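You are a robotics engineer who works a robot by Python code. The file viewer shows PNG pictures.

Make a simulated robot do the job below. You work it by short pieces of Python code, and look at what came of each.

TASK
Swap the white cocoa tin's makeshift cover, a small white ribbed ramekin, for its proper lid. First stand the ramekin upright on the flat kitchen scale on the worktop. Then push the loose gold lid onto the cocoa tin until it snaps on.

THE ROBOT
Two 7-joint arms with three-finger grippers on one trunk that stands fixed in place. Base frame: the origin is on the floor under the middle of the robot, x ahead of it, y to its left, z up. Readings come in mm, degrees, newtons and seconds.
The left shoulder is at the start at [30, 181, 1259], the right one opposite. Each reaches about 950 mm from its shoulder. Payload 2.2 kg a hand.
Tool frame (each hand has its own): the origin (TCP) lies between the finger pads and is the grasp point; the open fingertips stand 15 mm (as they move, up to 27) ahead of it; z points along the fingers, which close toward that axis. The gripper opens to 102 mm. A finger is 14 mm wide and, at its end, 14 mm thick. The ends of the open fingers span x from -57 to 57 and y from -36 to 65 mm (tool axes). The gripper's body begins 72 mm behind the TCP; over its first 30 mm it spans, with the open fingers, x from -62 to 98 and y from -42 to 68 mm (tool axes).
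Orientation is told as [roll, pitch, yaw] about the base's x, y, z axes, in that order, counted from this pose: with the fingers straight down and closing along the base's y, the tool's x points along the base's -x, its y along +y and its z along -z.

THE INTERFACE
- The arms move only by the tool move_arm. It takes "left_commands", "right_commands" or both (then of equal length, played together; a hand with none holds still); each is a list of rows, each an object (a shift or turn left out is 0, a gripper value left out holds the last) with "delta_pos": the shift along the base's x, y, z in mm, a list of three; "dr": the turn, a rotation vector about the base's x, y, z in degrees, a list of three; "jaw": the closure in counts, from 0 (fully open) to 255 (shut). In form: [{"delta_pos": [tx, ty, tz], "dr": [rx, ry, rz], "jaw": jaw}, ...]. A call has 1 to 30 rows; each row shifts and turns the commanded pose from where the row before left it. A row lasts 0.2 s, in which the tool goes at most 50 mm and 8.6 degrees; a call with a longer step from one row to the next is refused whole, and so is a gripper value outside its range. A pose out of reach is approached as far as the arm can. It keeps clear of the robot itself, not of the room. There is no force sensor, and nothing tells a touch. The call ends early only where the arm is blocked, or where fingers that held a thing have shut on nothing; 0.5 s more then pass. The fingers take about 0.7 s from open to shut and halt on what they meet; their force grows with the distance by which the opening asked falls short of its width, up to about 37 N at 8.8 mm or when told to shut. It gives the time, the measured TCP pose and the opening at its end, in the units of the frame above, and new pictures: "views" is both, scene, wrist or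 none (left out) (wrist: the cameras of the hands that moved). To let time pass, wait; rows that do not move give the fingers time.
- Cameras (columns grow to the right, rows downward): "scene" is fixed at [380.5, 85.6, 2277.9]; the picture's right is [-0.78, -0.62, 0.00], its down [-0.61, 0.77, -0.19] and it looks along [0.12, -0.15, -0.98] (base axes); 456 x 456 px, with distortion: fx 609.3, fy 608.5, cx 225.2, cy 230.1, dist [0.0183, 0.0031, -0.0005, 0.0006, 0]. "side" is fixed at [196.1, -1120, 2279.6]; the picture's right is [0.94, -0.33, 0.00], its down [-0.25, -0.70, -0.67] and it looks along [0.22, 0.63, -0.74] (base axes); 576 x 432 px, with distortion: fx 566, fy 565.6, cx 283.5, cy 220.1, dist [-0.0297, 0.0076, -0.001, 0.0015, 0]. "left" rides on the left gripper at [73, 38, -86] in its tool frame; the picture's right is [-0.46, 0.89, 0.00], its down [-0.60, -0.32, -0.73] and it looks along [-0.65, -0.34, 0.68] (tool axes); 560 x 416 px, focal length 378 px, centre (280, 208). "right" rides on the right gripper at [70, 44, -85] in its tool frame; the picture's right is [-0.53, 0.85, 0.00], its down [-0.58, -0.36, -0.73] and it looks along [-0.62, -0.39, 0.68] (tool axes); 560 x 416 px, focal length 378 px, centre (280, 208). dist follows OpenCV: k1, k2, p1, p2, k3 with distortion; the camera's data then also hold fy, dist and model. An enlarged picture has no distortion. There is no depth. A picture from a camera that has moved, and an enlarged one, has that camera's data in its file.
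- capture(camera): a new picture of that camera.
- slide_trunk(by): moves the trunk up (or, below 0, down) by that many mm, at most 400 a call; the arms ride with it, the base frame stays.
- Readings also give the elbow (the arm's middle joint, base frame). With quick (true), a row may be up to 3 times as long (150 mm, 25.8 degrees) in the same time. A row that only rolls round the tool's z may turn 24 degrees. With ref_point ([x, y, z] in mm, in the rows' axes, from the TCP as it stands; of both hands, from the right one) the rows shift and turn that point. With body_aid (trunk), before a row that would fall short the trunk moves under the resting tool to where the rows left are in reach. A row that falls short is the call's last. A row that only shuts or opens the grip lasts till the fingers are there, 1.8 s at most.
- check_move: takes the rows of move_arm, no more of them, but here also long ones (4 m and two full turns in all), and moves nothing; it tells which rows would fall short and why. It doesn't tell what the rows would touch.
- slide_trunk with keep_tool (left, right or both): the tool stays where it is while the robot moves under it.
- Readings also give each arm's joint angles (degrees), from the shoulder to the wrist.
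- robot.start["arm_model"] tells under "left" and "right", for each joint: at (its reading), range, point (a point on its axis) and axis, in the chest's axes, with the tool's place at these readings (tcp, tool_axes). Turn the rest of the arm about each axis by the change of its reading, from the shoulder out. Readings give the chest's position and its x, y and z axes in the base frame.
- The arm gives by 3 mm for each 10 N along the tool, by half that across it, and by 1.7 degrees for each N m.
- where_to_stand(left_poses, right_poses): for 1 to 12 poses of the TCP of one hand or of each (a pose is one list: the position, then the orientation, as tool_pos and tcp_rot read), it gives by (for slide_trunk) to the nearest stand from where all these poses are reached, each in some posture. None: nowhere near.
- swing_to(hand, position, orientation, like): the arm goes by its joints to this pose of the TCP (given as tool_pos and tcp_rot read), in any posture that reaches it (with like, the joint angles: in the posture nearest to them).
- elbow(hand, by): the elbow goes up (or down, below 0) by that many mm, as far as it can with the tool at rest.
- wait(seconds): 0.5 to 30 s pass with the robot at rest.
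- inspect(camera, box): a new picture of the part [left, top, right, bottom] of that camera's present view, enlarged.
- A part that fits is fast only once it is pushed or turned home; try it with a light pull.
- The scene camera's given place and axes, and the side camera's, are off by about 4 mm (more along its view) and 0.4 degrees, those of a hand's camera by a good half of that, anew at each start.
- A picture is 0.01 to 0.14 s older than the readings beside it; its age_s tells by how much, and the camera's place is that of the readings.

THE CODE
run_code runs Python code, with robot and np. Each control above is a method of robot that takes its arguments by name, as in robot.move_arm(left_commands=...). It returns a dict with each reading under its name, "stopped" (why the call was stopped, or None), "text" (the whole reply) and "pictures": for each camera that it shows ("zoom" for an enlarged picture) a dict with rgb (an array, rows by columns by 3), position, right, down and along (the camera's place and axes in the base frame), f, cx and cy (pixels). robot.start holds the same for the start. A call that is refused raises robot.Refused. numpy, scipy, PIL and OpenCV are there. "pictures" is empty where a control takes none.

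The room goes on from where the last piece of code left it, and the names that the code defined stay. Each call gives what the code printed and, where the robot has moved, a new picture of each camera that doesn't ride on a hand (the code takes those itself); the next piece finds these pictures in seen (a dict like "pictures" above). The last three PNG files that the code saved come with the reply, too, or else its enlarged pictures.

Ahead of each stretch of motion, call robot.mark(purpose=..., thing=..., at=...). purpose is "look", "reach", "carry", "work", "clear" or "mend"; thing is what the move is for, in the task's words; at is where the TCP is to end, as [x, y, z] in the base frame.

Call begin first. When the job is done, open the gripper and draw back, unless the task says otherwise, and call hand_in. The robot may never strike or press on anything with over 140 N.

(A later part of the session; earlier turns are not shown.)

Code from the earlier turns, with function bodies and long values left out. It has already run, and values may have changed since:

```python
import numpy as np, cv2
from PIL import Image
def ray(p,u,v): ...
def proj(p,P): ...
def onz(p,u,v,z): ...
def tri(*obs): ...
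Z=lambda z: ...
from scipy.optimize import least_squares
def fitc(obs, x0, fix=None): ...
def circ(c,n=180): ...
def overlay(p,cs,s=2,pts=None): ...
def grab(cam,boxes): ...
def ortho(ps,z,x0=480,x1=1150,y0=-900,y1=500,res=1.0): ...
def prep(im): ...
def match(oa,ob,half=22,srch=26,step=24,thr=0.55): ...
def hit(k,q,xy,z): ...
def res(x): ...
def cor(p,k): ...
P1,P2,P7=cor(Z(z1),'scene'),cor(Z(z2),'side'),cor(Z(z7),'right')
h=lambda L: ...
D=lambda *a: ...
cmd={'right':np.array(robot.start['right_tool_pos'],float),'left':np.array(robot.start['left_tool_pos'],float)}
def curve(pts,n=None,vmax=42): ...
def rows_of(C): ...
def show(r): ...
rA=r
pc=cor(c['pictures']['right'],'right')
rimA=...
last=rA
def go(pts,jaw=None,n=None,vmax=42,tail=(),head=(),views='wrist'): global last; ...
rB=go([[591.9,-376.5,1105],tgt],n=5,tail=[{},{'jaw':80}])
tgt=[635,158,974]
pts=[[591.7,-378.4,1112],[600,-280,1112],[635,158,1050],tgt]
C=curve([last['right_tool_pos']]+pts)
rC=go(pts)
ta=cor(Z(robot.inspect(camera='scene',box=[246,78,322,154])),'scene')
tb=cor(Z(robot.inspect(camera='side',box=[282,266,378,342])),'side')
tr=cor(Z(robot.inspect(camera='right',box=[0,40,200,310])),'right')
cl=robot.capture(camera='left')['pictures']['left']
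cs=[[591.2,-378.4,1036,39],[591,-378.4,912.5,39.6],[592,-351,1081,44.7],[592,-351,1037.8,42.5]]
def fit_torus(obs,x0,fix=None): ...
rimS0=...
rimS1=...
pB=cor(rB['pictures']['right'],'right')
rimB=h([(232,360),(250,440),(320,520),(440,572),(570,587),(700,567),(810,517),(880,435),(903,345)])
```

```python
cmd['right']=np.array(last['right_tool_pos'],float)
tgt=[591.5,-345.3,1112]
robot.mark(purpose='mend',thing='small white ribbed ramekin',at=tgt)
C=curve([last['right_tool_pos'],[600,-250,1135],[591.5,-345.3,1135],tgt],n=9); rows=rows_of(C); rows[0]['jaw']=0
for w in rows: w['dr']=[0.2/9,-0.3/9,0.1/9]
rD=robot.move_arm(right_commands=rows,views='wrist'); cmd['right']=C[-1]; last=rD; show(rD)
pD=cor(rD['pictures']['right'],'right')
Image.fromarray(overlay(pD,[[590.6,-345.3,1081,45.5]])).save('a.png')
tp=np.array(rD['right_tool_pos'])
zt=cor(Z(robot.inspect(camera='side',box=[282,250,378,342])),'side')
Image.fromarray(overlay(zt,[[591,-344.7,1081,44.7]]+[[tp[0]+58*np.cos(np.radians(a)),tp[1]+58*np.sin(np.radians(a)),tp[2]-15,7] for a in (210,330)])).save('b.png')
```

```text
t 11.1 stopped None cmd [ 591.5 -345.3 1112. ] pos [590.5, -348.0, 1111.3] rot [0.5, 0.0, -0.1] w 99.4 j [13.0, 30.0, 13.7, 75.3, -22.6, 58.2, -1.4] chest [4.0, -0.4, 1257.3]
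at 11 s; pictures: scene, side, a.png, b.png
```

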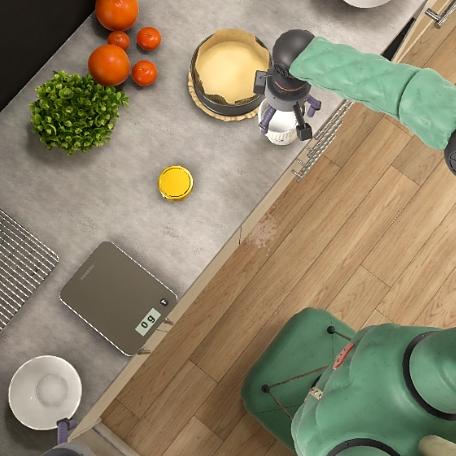

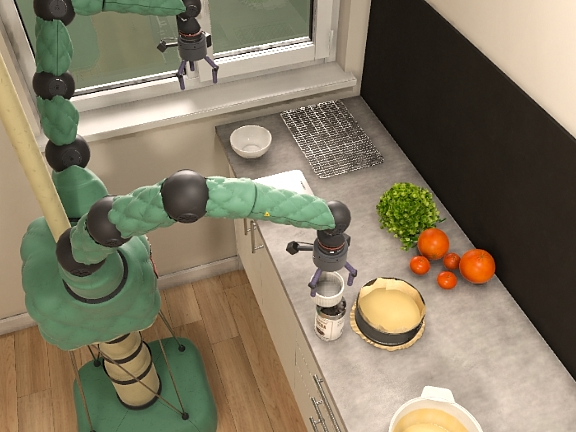

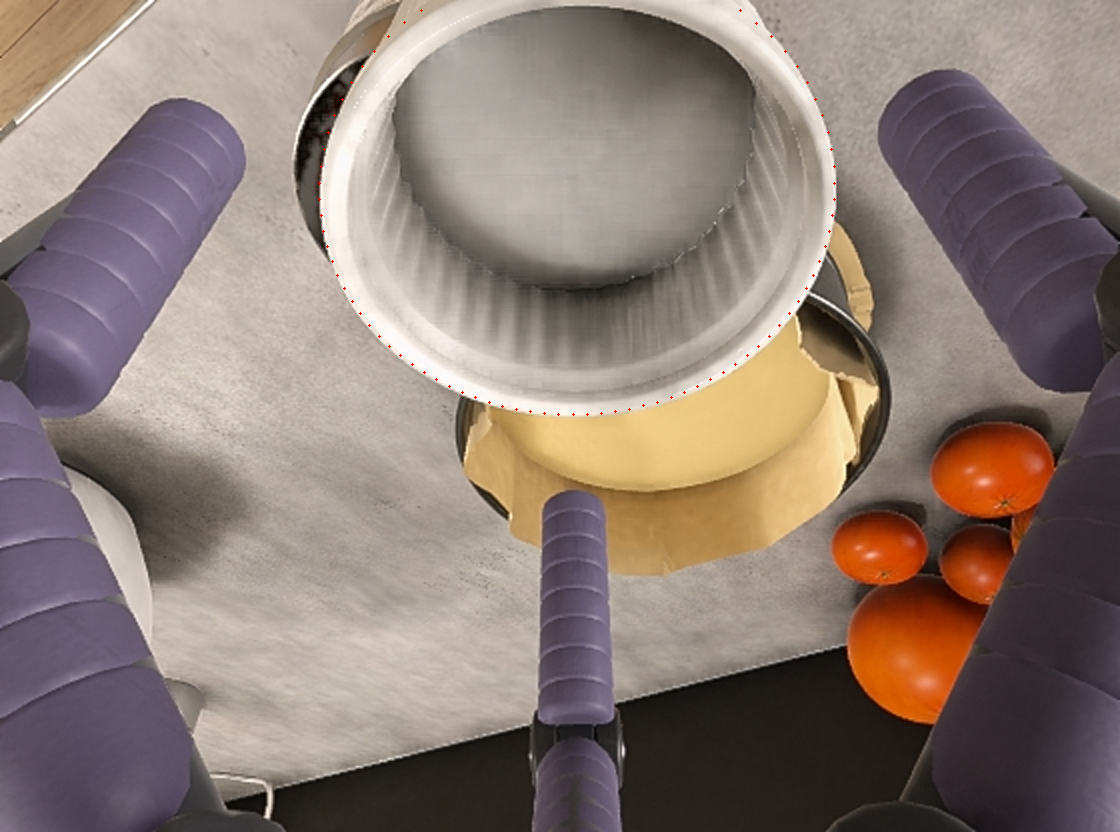

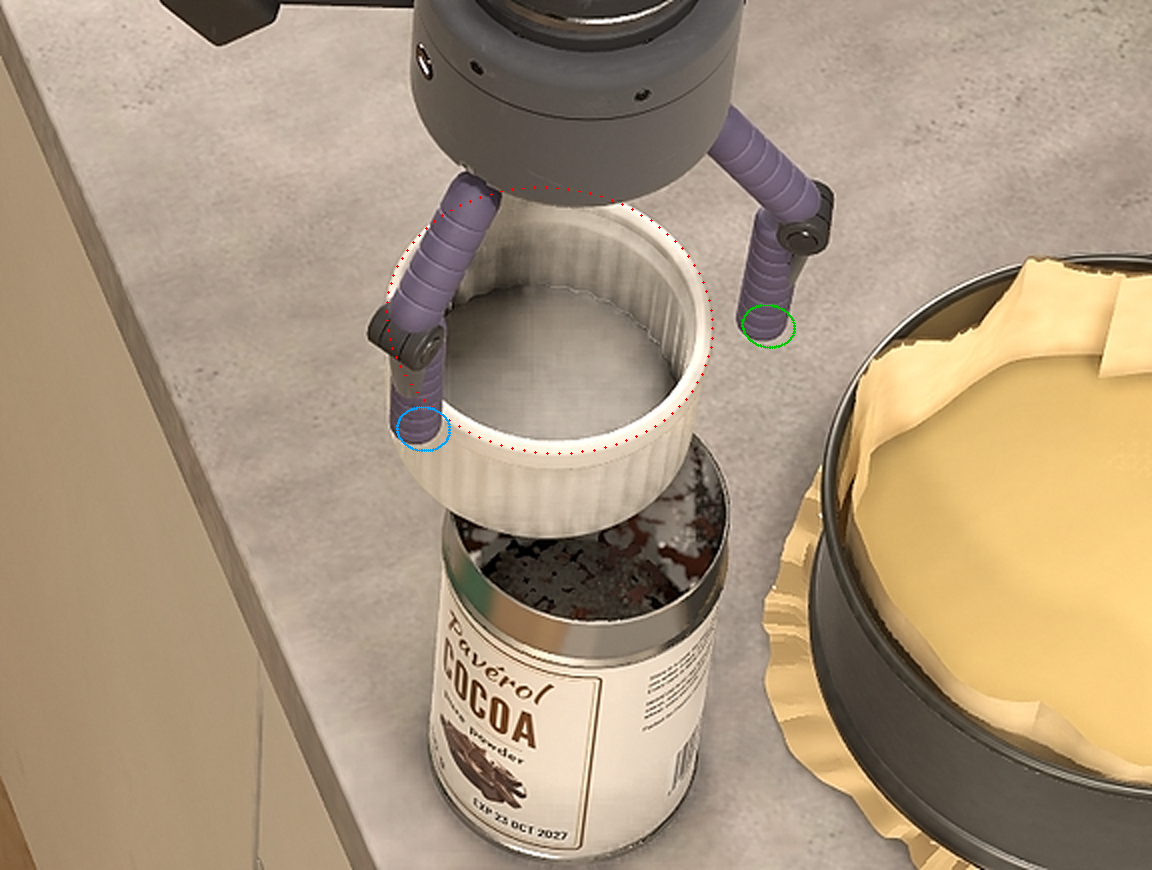

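```python
tgt=[591.2,-346.6,1068]
robot.mark(purpose='mend',thing='small white ribbed ramekin',at=tgt)
C=curve([last['right_tool_pos'],[591.2,-346.6,1104],tgt],n=6); rows=rows_of(C); rows[0]['dr']=[-0.3,0,0]
rE=robot.move_arm(right_commands=rows+[{},{'jaw':255}],views='wrist'); cmd['right']+=C[-1]-C[0]; last=rE; show(rE)
pE=cor(rE['pictures']['right'],'right')
Image.fromarray(overlay(pE,[[590.6,-345.3,1081,45.5]])).save('a.png')
ztE=cor(Z(robot.inspect(camera='side',box=[282,260,378,342])),'side')
Image.fromarray(overlay(ztE,[[591,-344.7,1081,44.7],[591,-378.4,912.5,39.6]])).save('b.png')
```

```text
t 14.2 stopped None cmd [ 592.2 -343.9 1068.7] pos [591.6, -345.3, 1070.0] rot [-0.2, 0.1, 0.0] w 84.5 j [14.0, 32.8, 15.6, 74.9, -24.4, 54.1, 0.0] chest [3.8, -0.2, 1257.3]
at 14 s; pictures: scene, side, a.png, b.png
```

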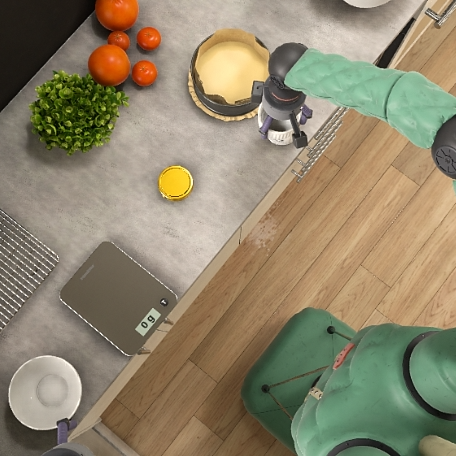

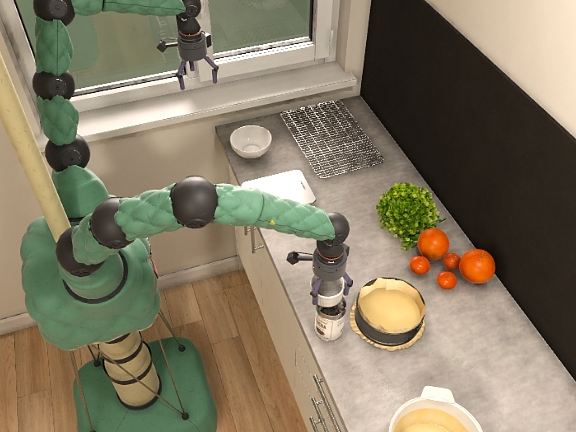

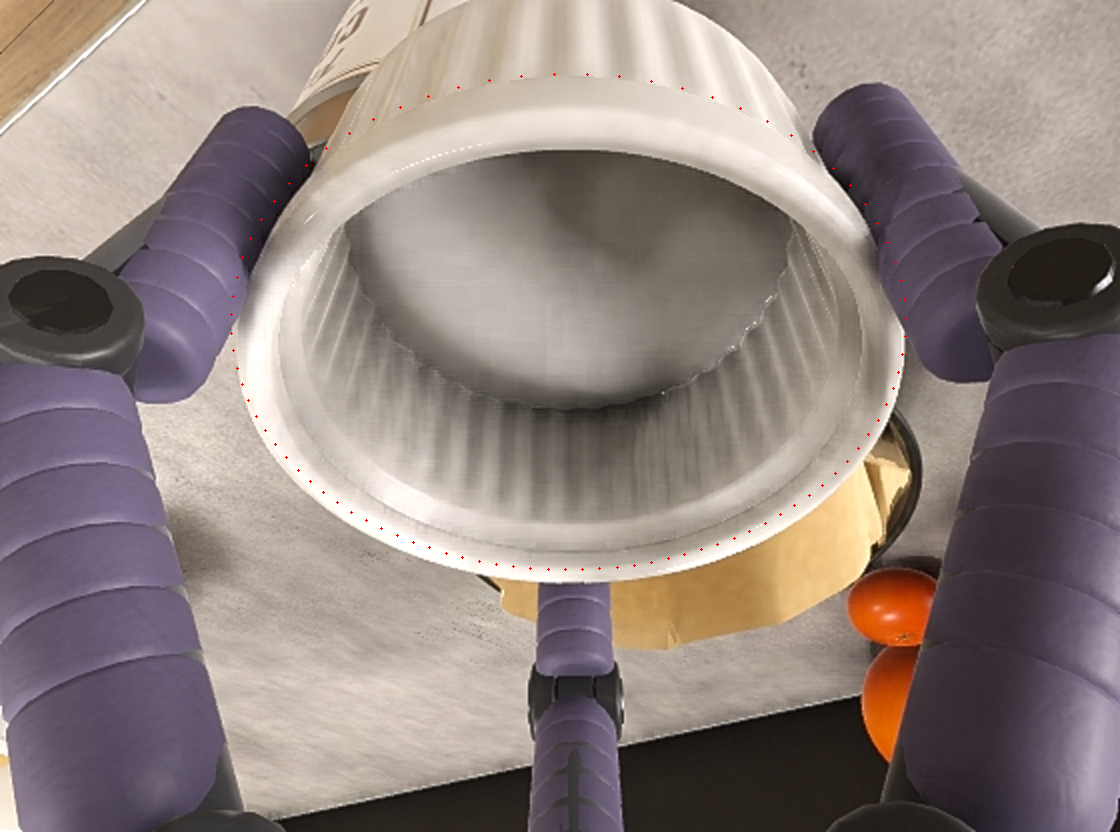

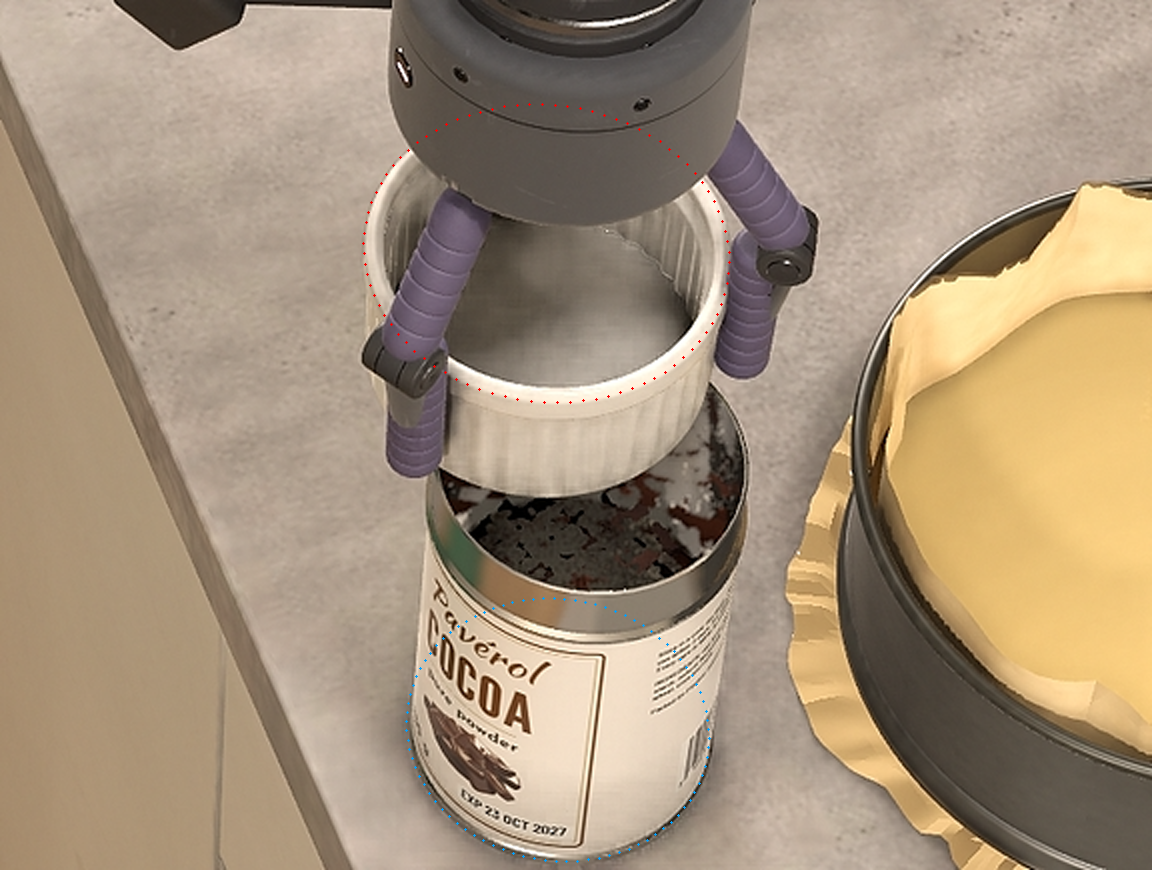

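```python
tgt=[591.6,-351,1080]
robot.mark(purpose='mend',thing='small white ribbed ramekin',at=tgt)
rF=go([[591.6,-345.3,1075],tgt],n=4,tail=[{},{}])
Image.fromarray(np.hstack([rE['pictures']['right']['rgb'],rF['pictures']['right']['rgb']])).save('a.png')
ztF=cor(Z(robot.inspect(camera='side',box=[282,260,378,342])),'side')
Image.fromarray(np.hstack([ztE['rgb'],ztF['rgb']])).save('b.png')
def edge_rows(im):
    g=im.astype(float).mean(2)[:,278:294].mean(1); d=np.abs(np.diff(g))
    return 60+d[60:95].argmax(), 270+d[270:305].argmax()
print(edge_rows(rE['pictures']['right']['rgb']),edge_rows(rF['pictures']['right']['rgb']))
```

```text
t 15.5 stopped None cmd [ 592.2 -349.6 1078.7] pos [592.4, -352.7, 1078.2] rot [-0.2, 0.2, 0.0] w 84.5 j [14.3, 32.2, 15.0, 74.6, -24.0, 55.4, -1.0] chest [4.0, -0.4, 1257.3]
(np.int64(74), np.int64(290)) (np.int64(74), np.int64(290))
at 16 s; pictures: scene, side, a.png, b.png
```

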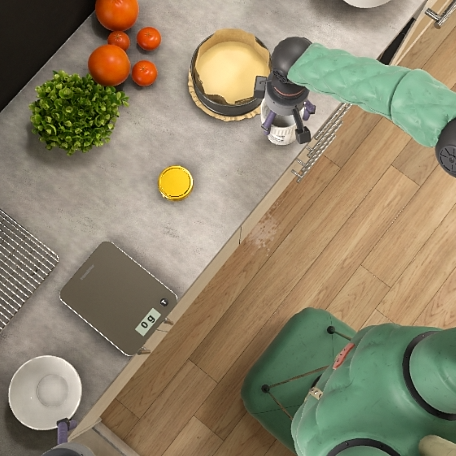

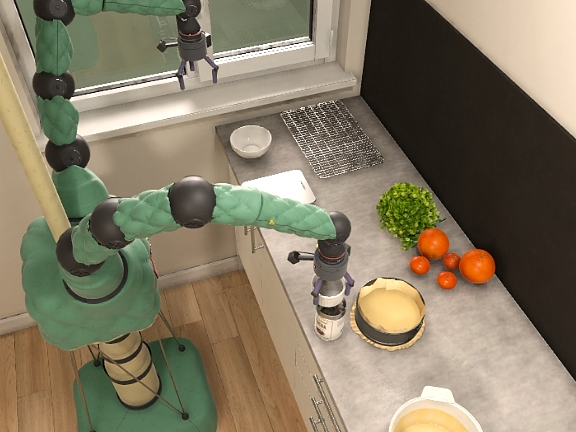

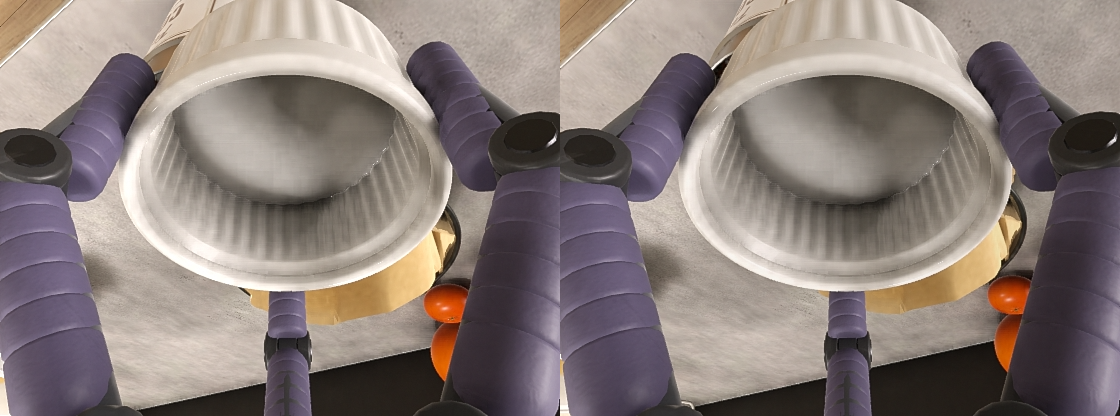

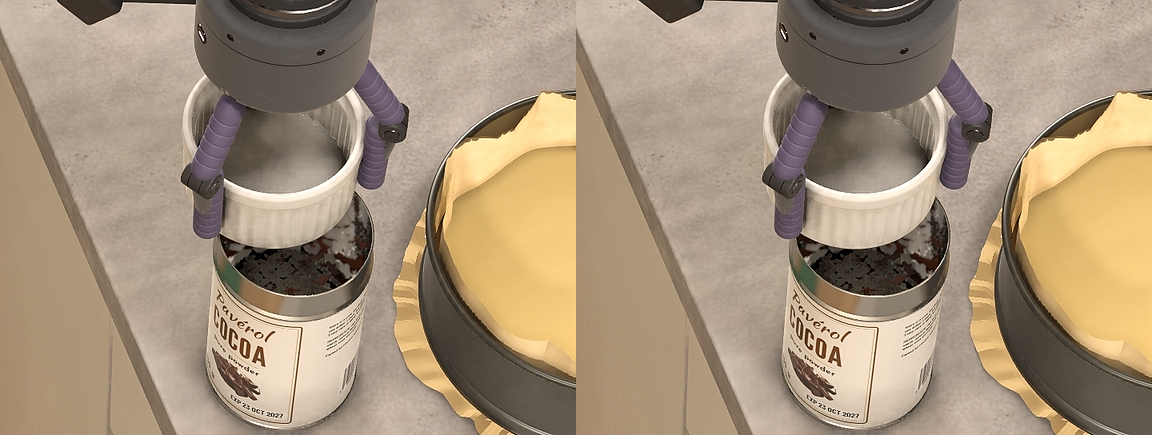

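```python
tgt=[635,158,972]
pts=[[593,-255,1088],[600,-190,985],[635,158,987],tgt]
C=curve([last['right_tool_pos']]+pts,n=28); print((C[:14]).round(0).tolist()); print(robot.check_move(right_commands=rows_of(C))['text'])
robot.mark(purpose='carry',thing='small white ribbed ramekin',at=[635,158,962])
rG=go(pts,n=28)
print(edge_rows(rG['pictures']['right']['rgb']))
ta=cor(Z(robot.inspect(camera='scene',box=[246,78,322,154])),'scene')
tb=cor(Z(robot.inspect(camera='side',box=[282,278,378,350])),'side')
tl=cor(Z(robot.inspect(camera='left',box=[110,40,330,220])),'left')
cs=[[591.2,-378.4,1036,39],[591,-378.4,912.5,39.6]]
tp=rG['right_tool_pos']
Image.fromarray(overlay(ta,cs)).save('a.png');Image.fromarray(overlay(tb,cs)).save('b.png')
Image.fromarray(np.hstack([overlay(tl,[[tp[0],tp[1],928.5,42]],1),rG['pictures']['right']['rgb']])).save('c.png')
```

```text
[[592.0, -353.0, 1078.0], [592.0, -351.0, 1078.0], [592.0, -345.0, 1079.0], [593.0, -335.0, 1079.0], [593.0, -323.0, 1080.0], [593.0, -307.0, 1079.0], [593.0, -289.0, 1077.0], [594.0, -269.0, 1072.0], [595.0, -248.0, 1062.0], [596.0, -230.0, 1046.0], [597.0, -214.0, 1026.0], [600.0, -191.0, 1011.0], [602.0, -165.0, 1001.0], [605.0, -137.0, 994.0]]
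every row is in reach
t 22.4 stopped None cmd [634.8 161.1 972.5] pos [635.9, 158.2, 971.7] rot [-0.1, 0.0, 0.0] w 84.5 j [-26.4, 77.7, 10.2, 38.8, -20.1, 63.8, 37.1] chest [4.8, 2.4, 1257.6]
(np.int64(74), np.int64(290))
at 22 s; pictures: scene, side, a.png, b.png, c.png
```

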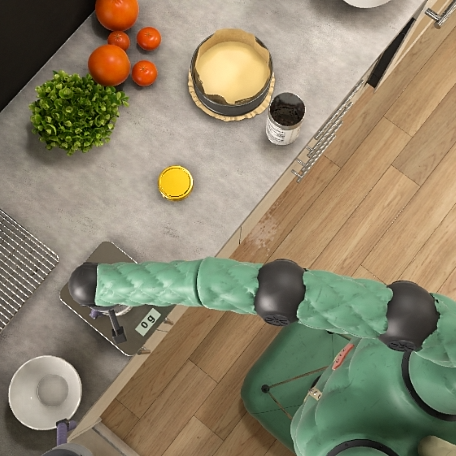

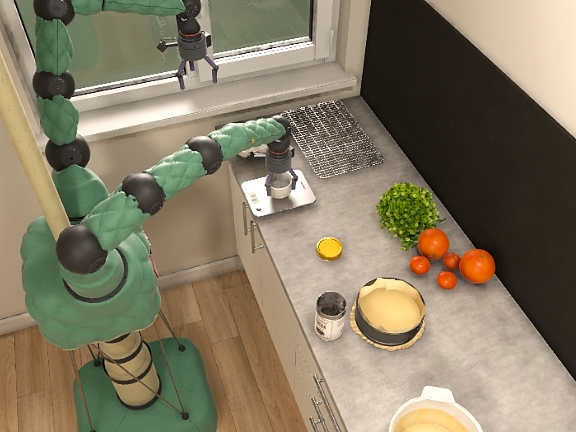

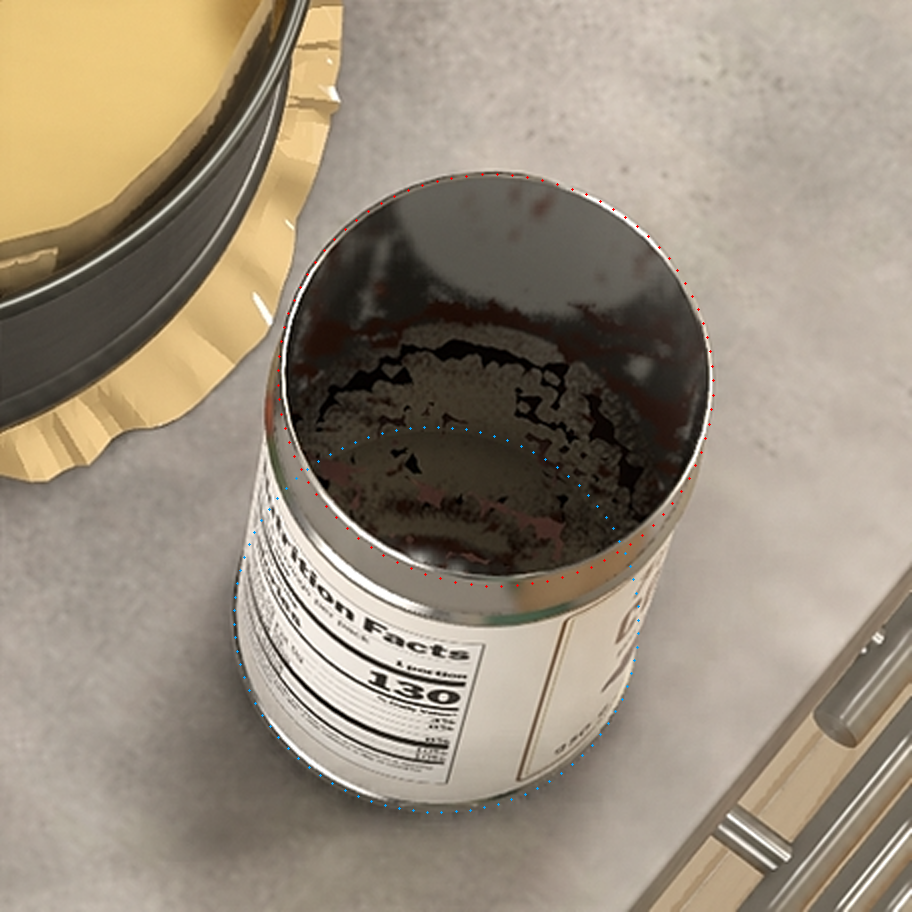

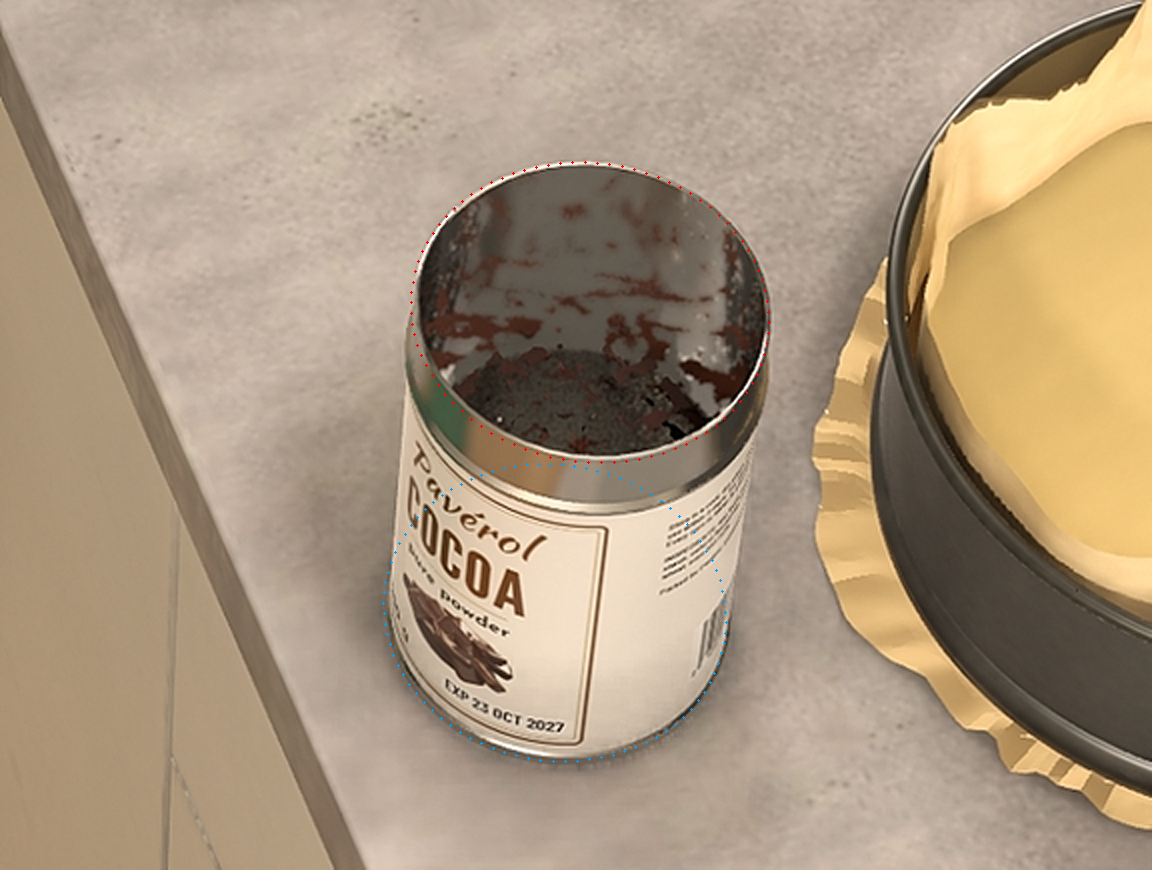

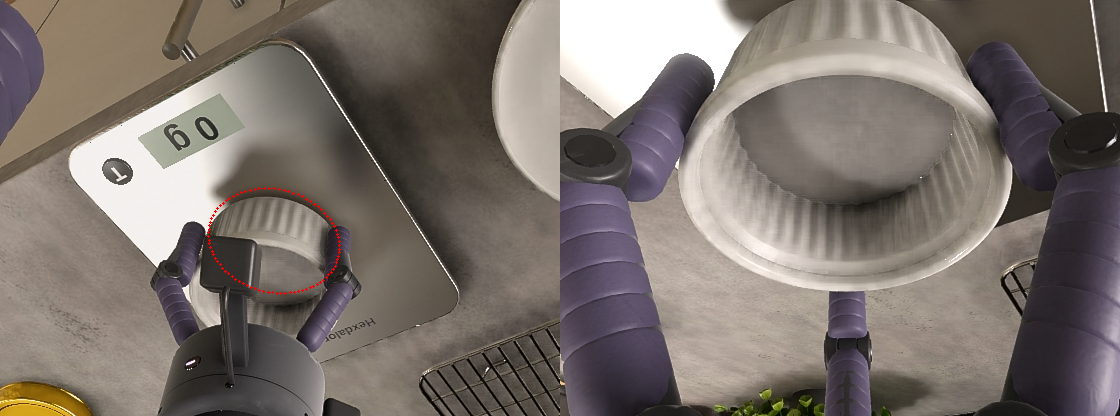

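```python
robot.mark(purpose='carry',thing='small white ribbed ramekin',at=[635.9,158.2,961.3])
rH=go([[635.9,158.2,961.3]],n=4)
tl=cor(Z(robot.inspect(camera='left',box=[120,50,300,190])),'left')
Image.fromarray(np.hstack([tl['rgb'],rH['pictures']['right']['rgb']])).save('c.png')
tin_obs=[(ta,h([(279,375),(310,265),(390,195),(495,170),(600,195),(680,272),(714,378),(680,488),(600,558),(497,581),(390,555),(312,482)])),(tb,h([(415,300),(440,222),(505,175),(585,161),(675,183),(745,243),(770,320),(745,395),(680,445),(598,461),(505,437),(440,377)]))]
print(fitc(tin_obs,[591,-378,1036,39]))
la=cor(Z(robot.inspect(camera='scene',box=[138,145,214,221])),'scene')
lb=cor(Z(robot.inspect(camera='left',box=[70,187,163,257])),'left')
cs=[[701.4,-120.3,929,34.7],[701.4,-120.3,926,41],[701.4,-120.3,912,41.5]]
Image.fromarray(overlay(la,cs)).save('a.png');Image.fromarray(overlay(lb,cs)).save('b.png')
```

```text
t 23.5 stopped None cmd [634.8 161.1 962.1] pos [634.2, 159.6, 962.6] rot [-0.2, -0.1, 0.0] w 84.5 j [-26.2, 78.5, 10.3, 38.4, -20.3, 63.1, 37.1] chest [4.7, 2.4, 1257.6]
(array([ 591.5, -378.7, 1037.1,   38.9]), np.float64(0.23))
at 23 s; pictures: scene, side, c.png, a.png, b.png
```

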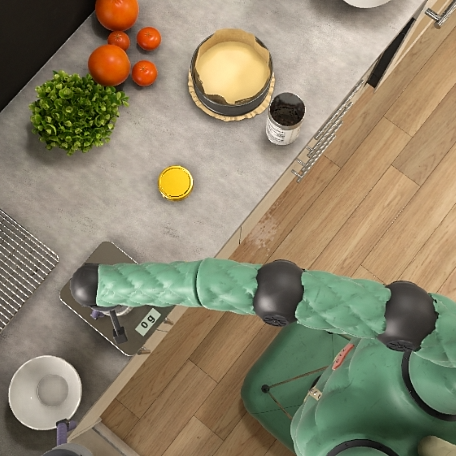

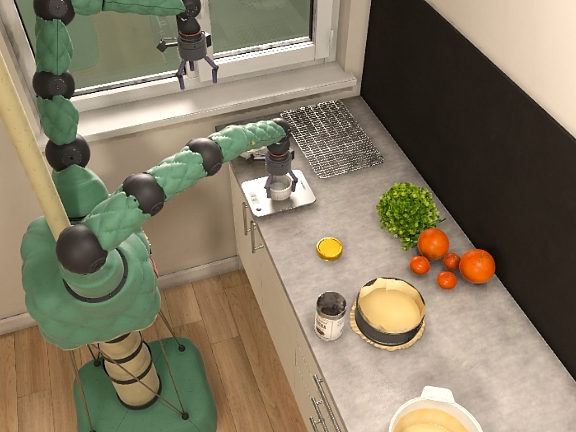

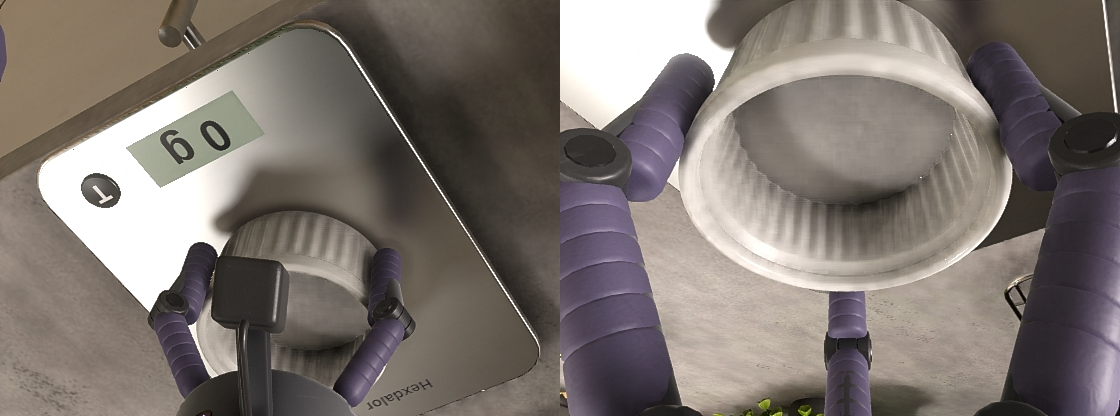

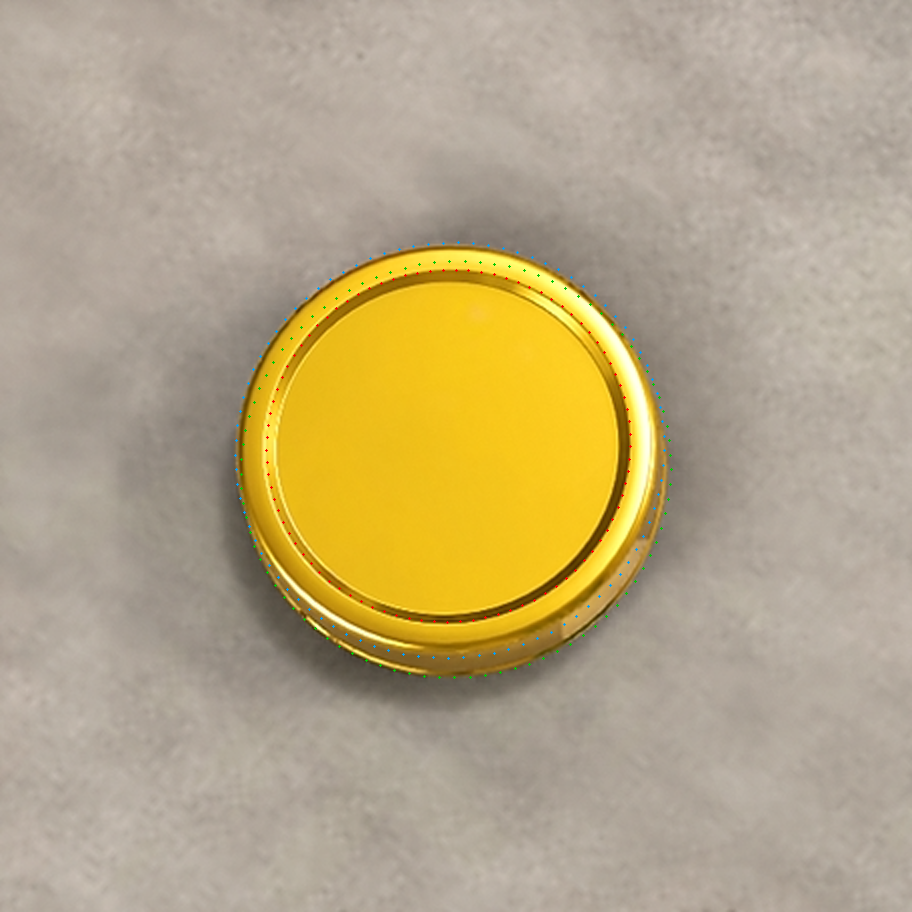

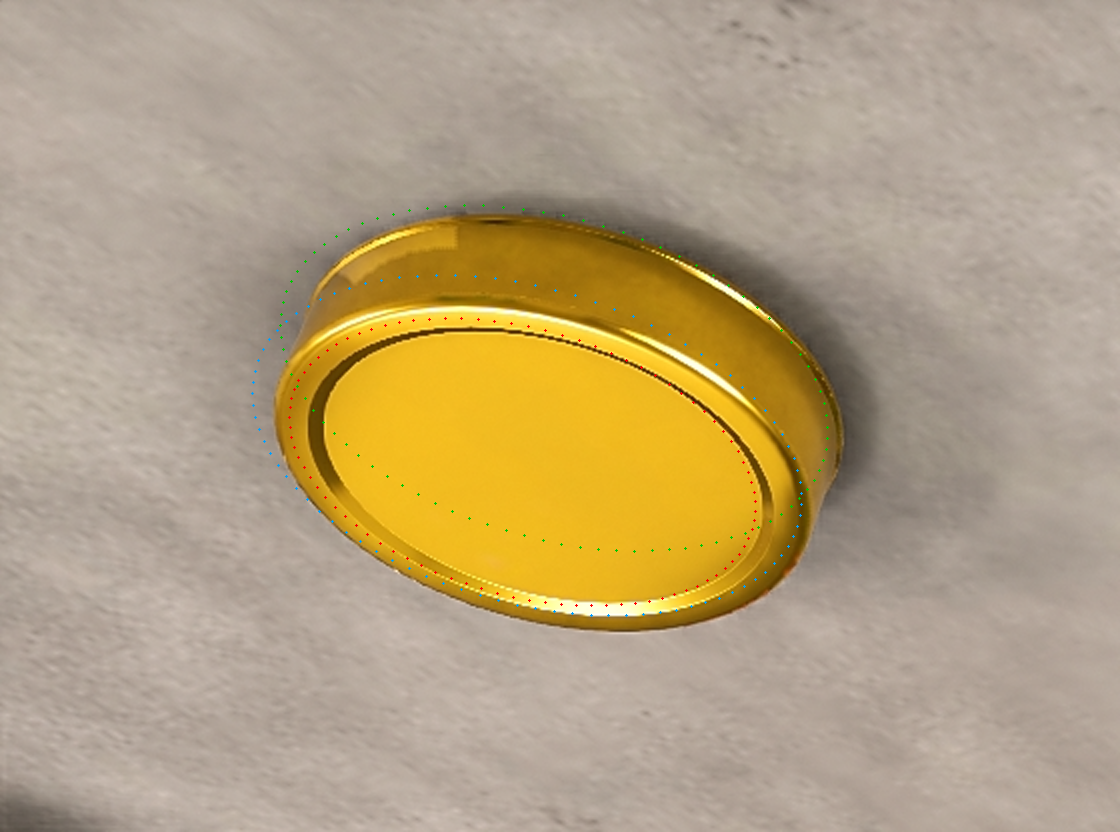

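```python
robot.mark(purpose='carry',thing='small white ribbed ramekin',at=[634.2,159.6,960.4])
rI=go([[634.2,159.6,960.2]],n=2)
t1=Z(robot.inspect(camera='left',box=[120,50,300,190]))
robot.mark(purpose='clear',thing='small white ribbed ramekin',at=[634.2,159.6,1010])
last=robot.move_arm(right_commands=[{'jaw':0}],views='wrist'); show(last)
t2=Z(robot.inspect(camera='left',box=[120,50,300,190]))
Image.fromarray(np.hstack([t1['rgb'],t2['rgb'],last['pictures']['right']['rgb']])).save('c.png')
```

```text
t 24.0 stopped None cmd [634.8 161.1 959.7] pos [635.7, 157.7, 961.8] rot [-0.2, 0.0, 0.0] w 84.5 j [-26.1, 78.8, 10.3, 38.2, -20.2, 63.2, 37.0] chest [4.6, 2.4, 1257.7]
t 24.8 stopped None cmd [634.8 161.1 959.7] pos [633.5, 158.8, 959.0] rot [0.0, 0.1, 0.0] w 99.9 j [-26.1, 78.8, 10.4, 38.4, -20.3, 63.0, 37.0] chest [4.6, 2.3, 1257.6]
at 25 s; pictures: scene, side, c.png
```

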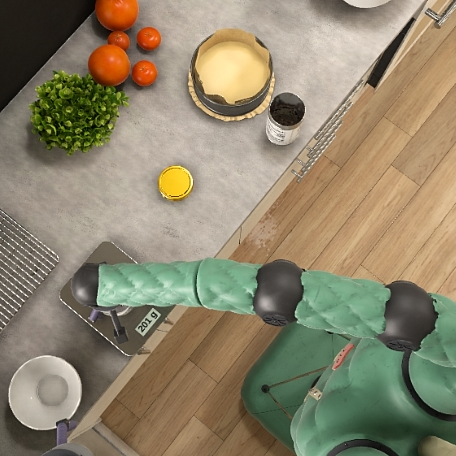

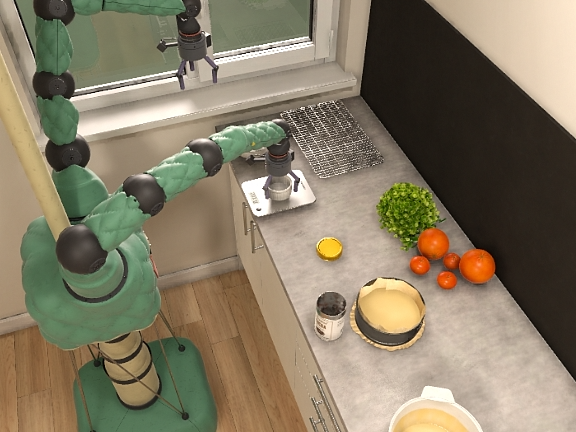

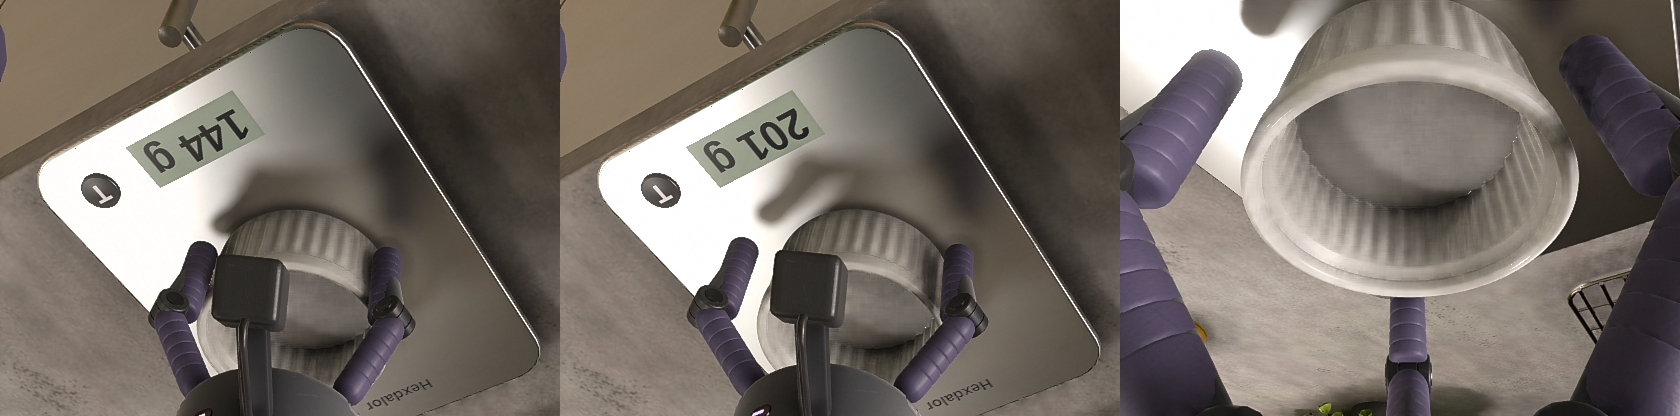

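```python
tgt=[702,-120.3,962]
p0=np.array([634.3,158.6,959.6])
C=curve([p0,p0+[0,0,30],p0+[0,0,70],[645,60,1025],[702,-120.3,1005],tgt],n=18)
print(C.round(0).tolist()); rows=rows_of(C); print(robot.check_move(right_commands=rows+[D(0,0,-28)])['text'])
robot.mark(purpose='reach',thing='loose gold lid',at=[702,-120.3,935.5])
rJ=robot.move_arm(right_commands=rows,views='wrist'); cmd['right']=C[-1].copy(); last=rJ; show(rJ)
pJ=cor(rJ['pictures']['right'],'right')
Image.fromarray(overlay(pJ,cs)).save('a.png')
tp=np.array(rJ['right_tool_pos'])
zt=cor(Z(robot.inspect(camera='side',box=[282,205,378,277])),'side')
lb=cor(Z(robot.inspect(camera='left',box=[60,180,180,270])),'left')
fs=[[tp[0]+58*np.cos(np.radians(a)),tp[1]+58*np.sin(np.radians(a)),tp[2]-15,7] for a in (90,210,330)]
Image.fromarray(overlay(zt,cs+fs)).save('b.png');Image.fromarray(overlay(lb,cs+fs)).save('c.png')
```

```text
[[634.0, 159.0, 960.0], [634.0, 159.0, 963.0], [634.0, 159.0, 972.0], [634.0, 159.0, 987.0], [634.0, 159.0, 1006.0], [636.0, 147.0, 1024.0], [638.0, 121.0, 1028.0], [642.0, 93.0, 1026.0], [648.0, 64.0, 1024.0], [655.0, 34.0, 1022.0], [663.0, 5.0, 1019.0], [672.0, -24.0, 1016.0], [680.0, -51.0, 1012.0], [688.0, -75.0, 1006.0], [694.0, -96.0, 998.0], [699.0, -111.0, 987.0], [701.0, -118.0, 974.0], [702.0, -120.0, 965.0], [702.0, -120.0, 962.0]]
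every row is in reach
t 28.8 stopped None cmd [ 702.  -120.3  962. ] pos [703.0, -121.9, 961.9] rot [-0.4, -0.1, -0.1] w 99.9 j [-2.9, 65.9, 11.9, 45.9, -23.8, 59.4, 15.7] chest [4.8, 0.9, 1257.8]
at 29 s; pictures: scene, side, a.png, b.png, c.png
```

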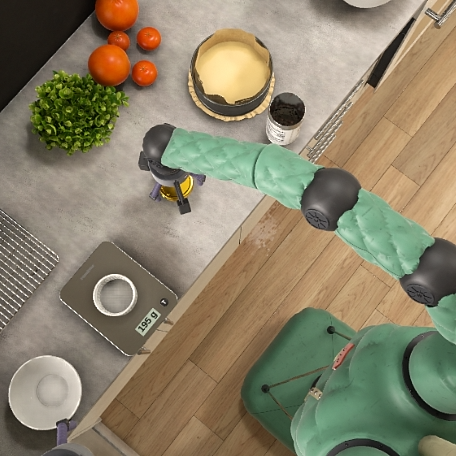

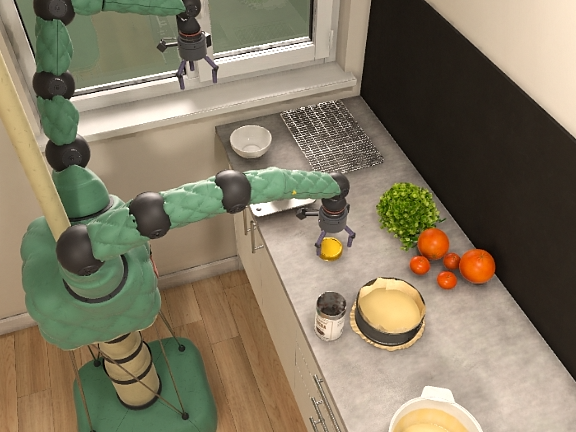

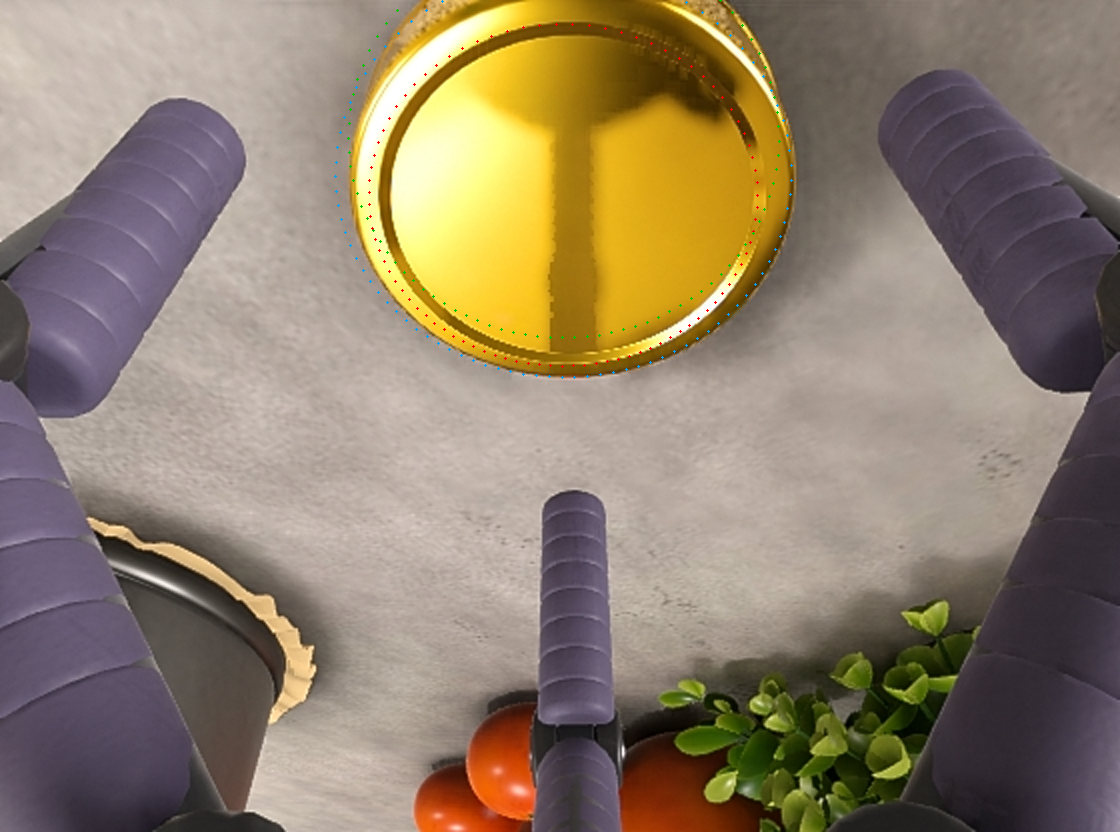

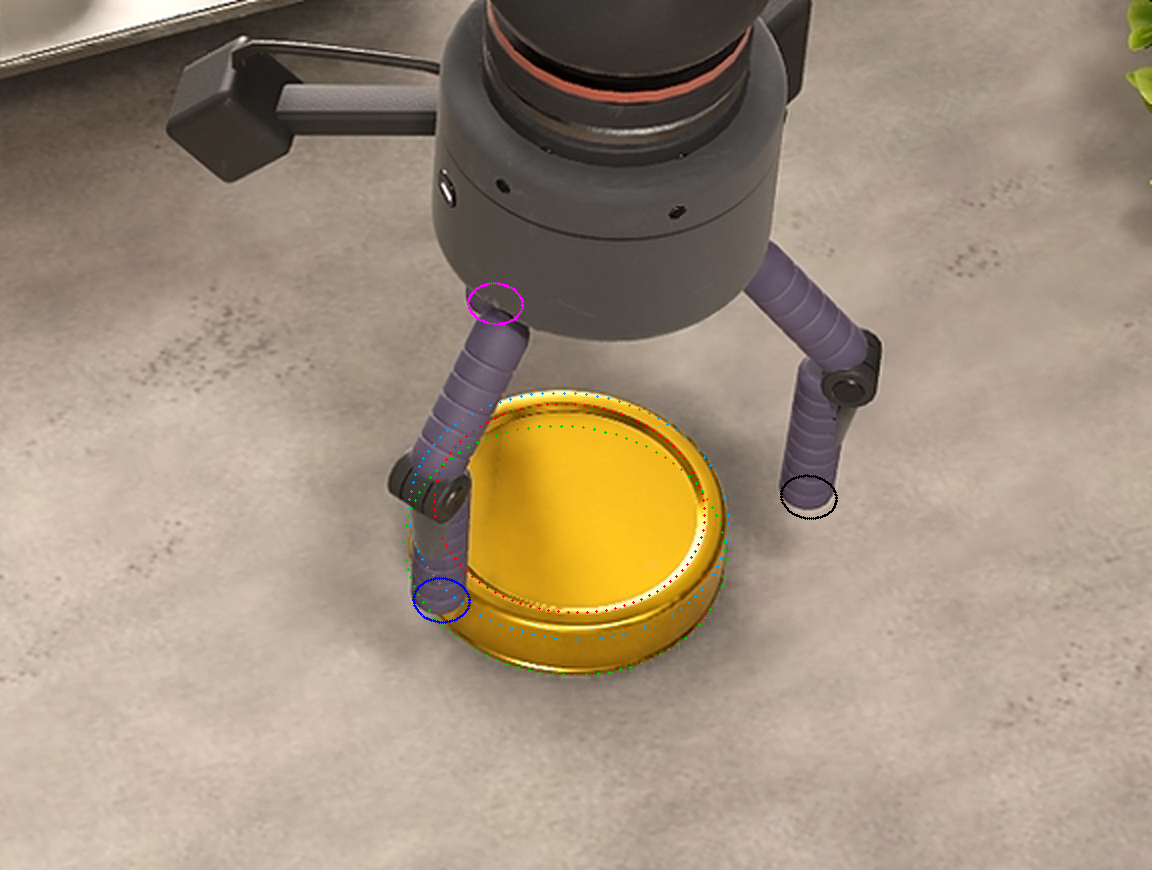

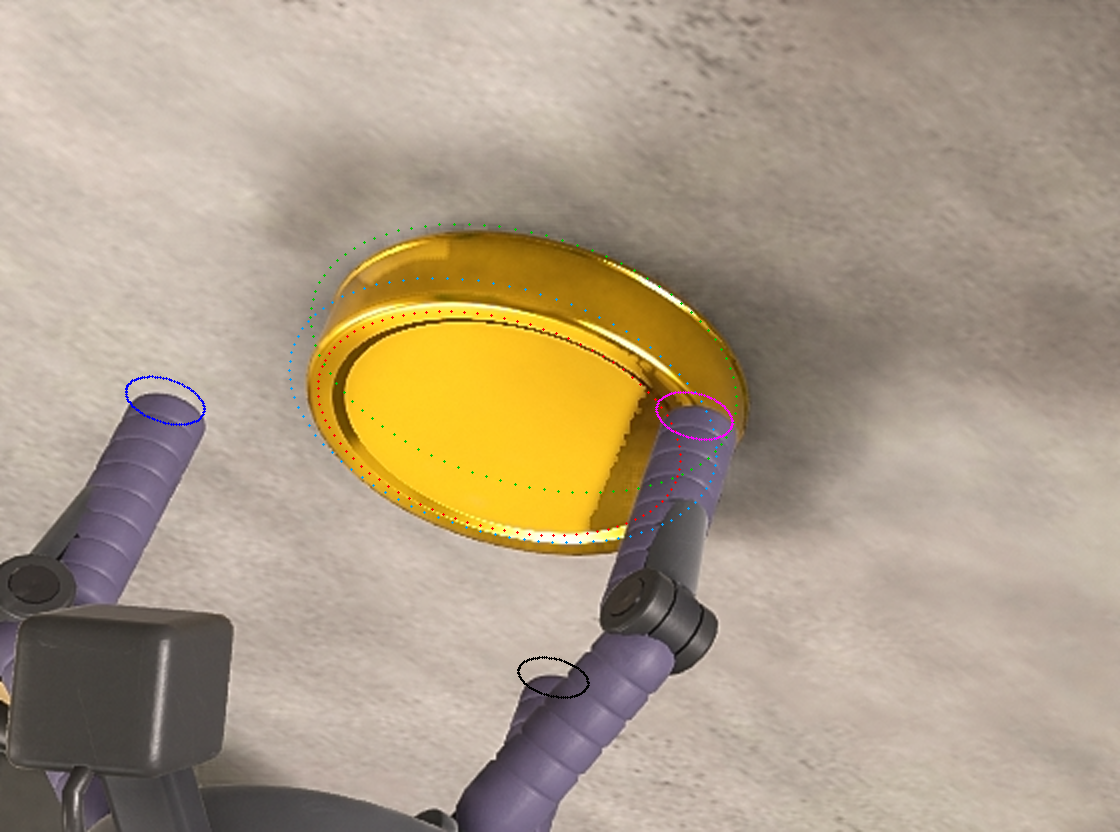

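```python
tgt=[702.8,-119.9,935.2]
robot.mark(purpose='reach',thing='loose gold lid',at=tgt)
C=curve([last['right_tool_pos'],tgt],n=4); rows=rows_of(C); rows[0]['dr']=[0.2,0,0]
rK=robot.move_arm(right_commands=rows+[{},{'jaw':255}],views='wrist'); cmd['right']+=C[-1]-C[0]; last=rK; show(rK)
pK=cor(rK['pictures']['right'],'right')
Image.fromarray(overlay(pK,cs)).save('a.png')
zt=cor(Z(robot.inspect(camera='side',box=[282,205,378,277])),'side')
lb=cor(Z(robot.inspect(camera='left',box=[60,180,180,270])),'left')
Image.fromarray(overlay(zt,cs)).save('b.png');Image.fromarray(overlay(lb,[])).save('c.png')
```

```text
t 31.3 stopped None cmd [ 701.8 -118.3  935.3] pos [703.4, -118.8, 935.2] rot [-0.4, 0.0, -0.1] w 81.3 j [-2.3, 68.6, 12.1, 44.5, -24.2, 57.9, 15.8] chest [4.9, 1.0, 1257.8]
at 31 s; pictures: scene, side, a.png, b.png, c.png
```

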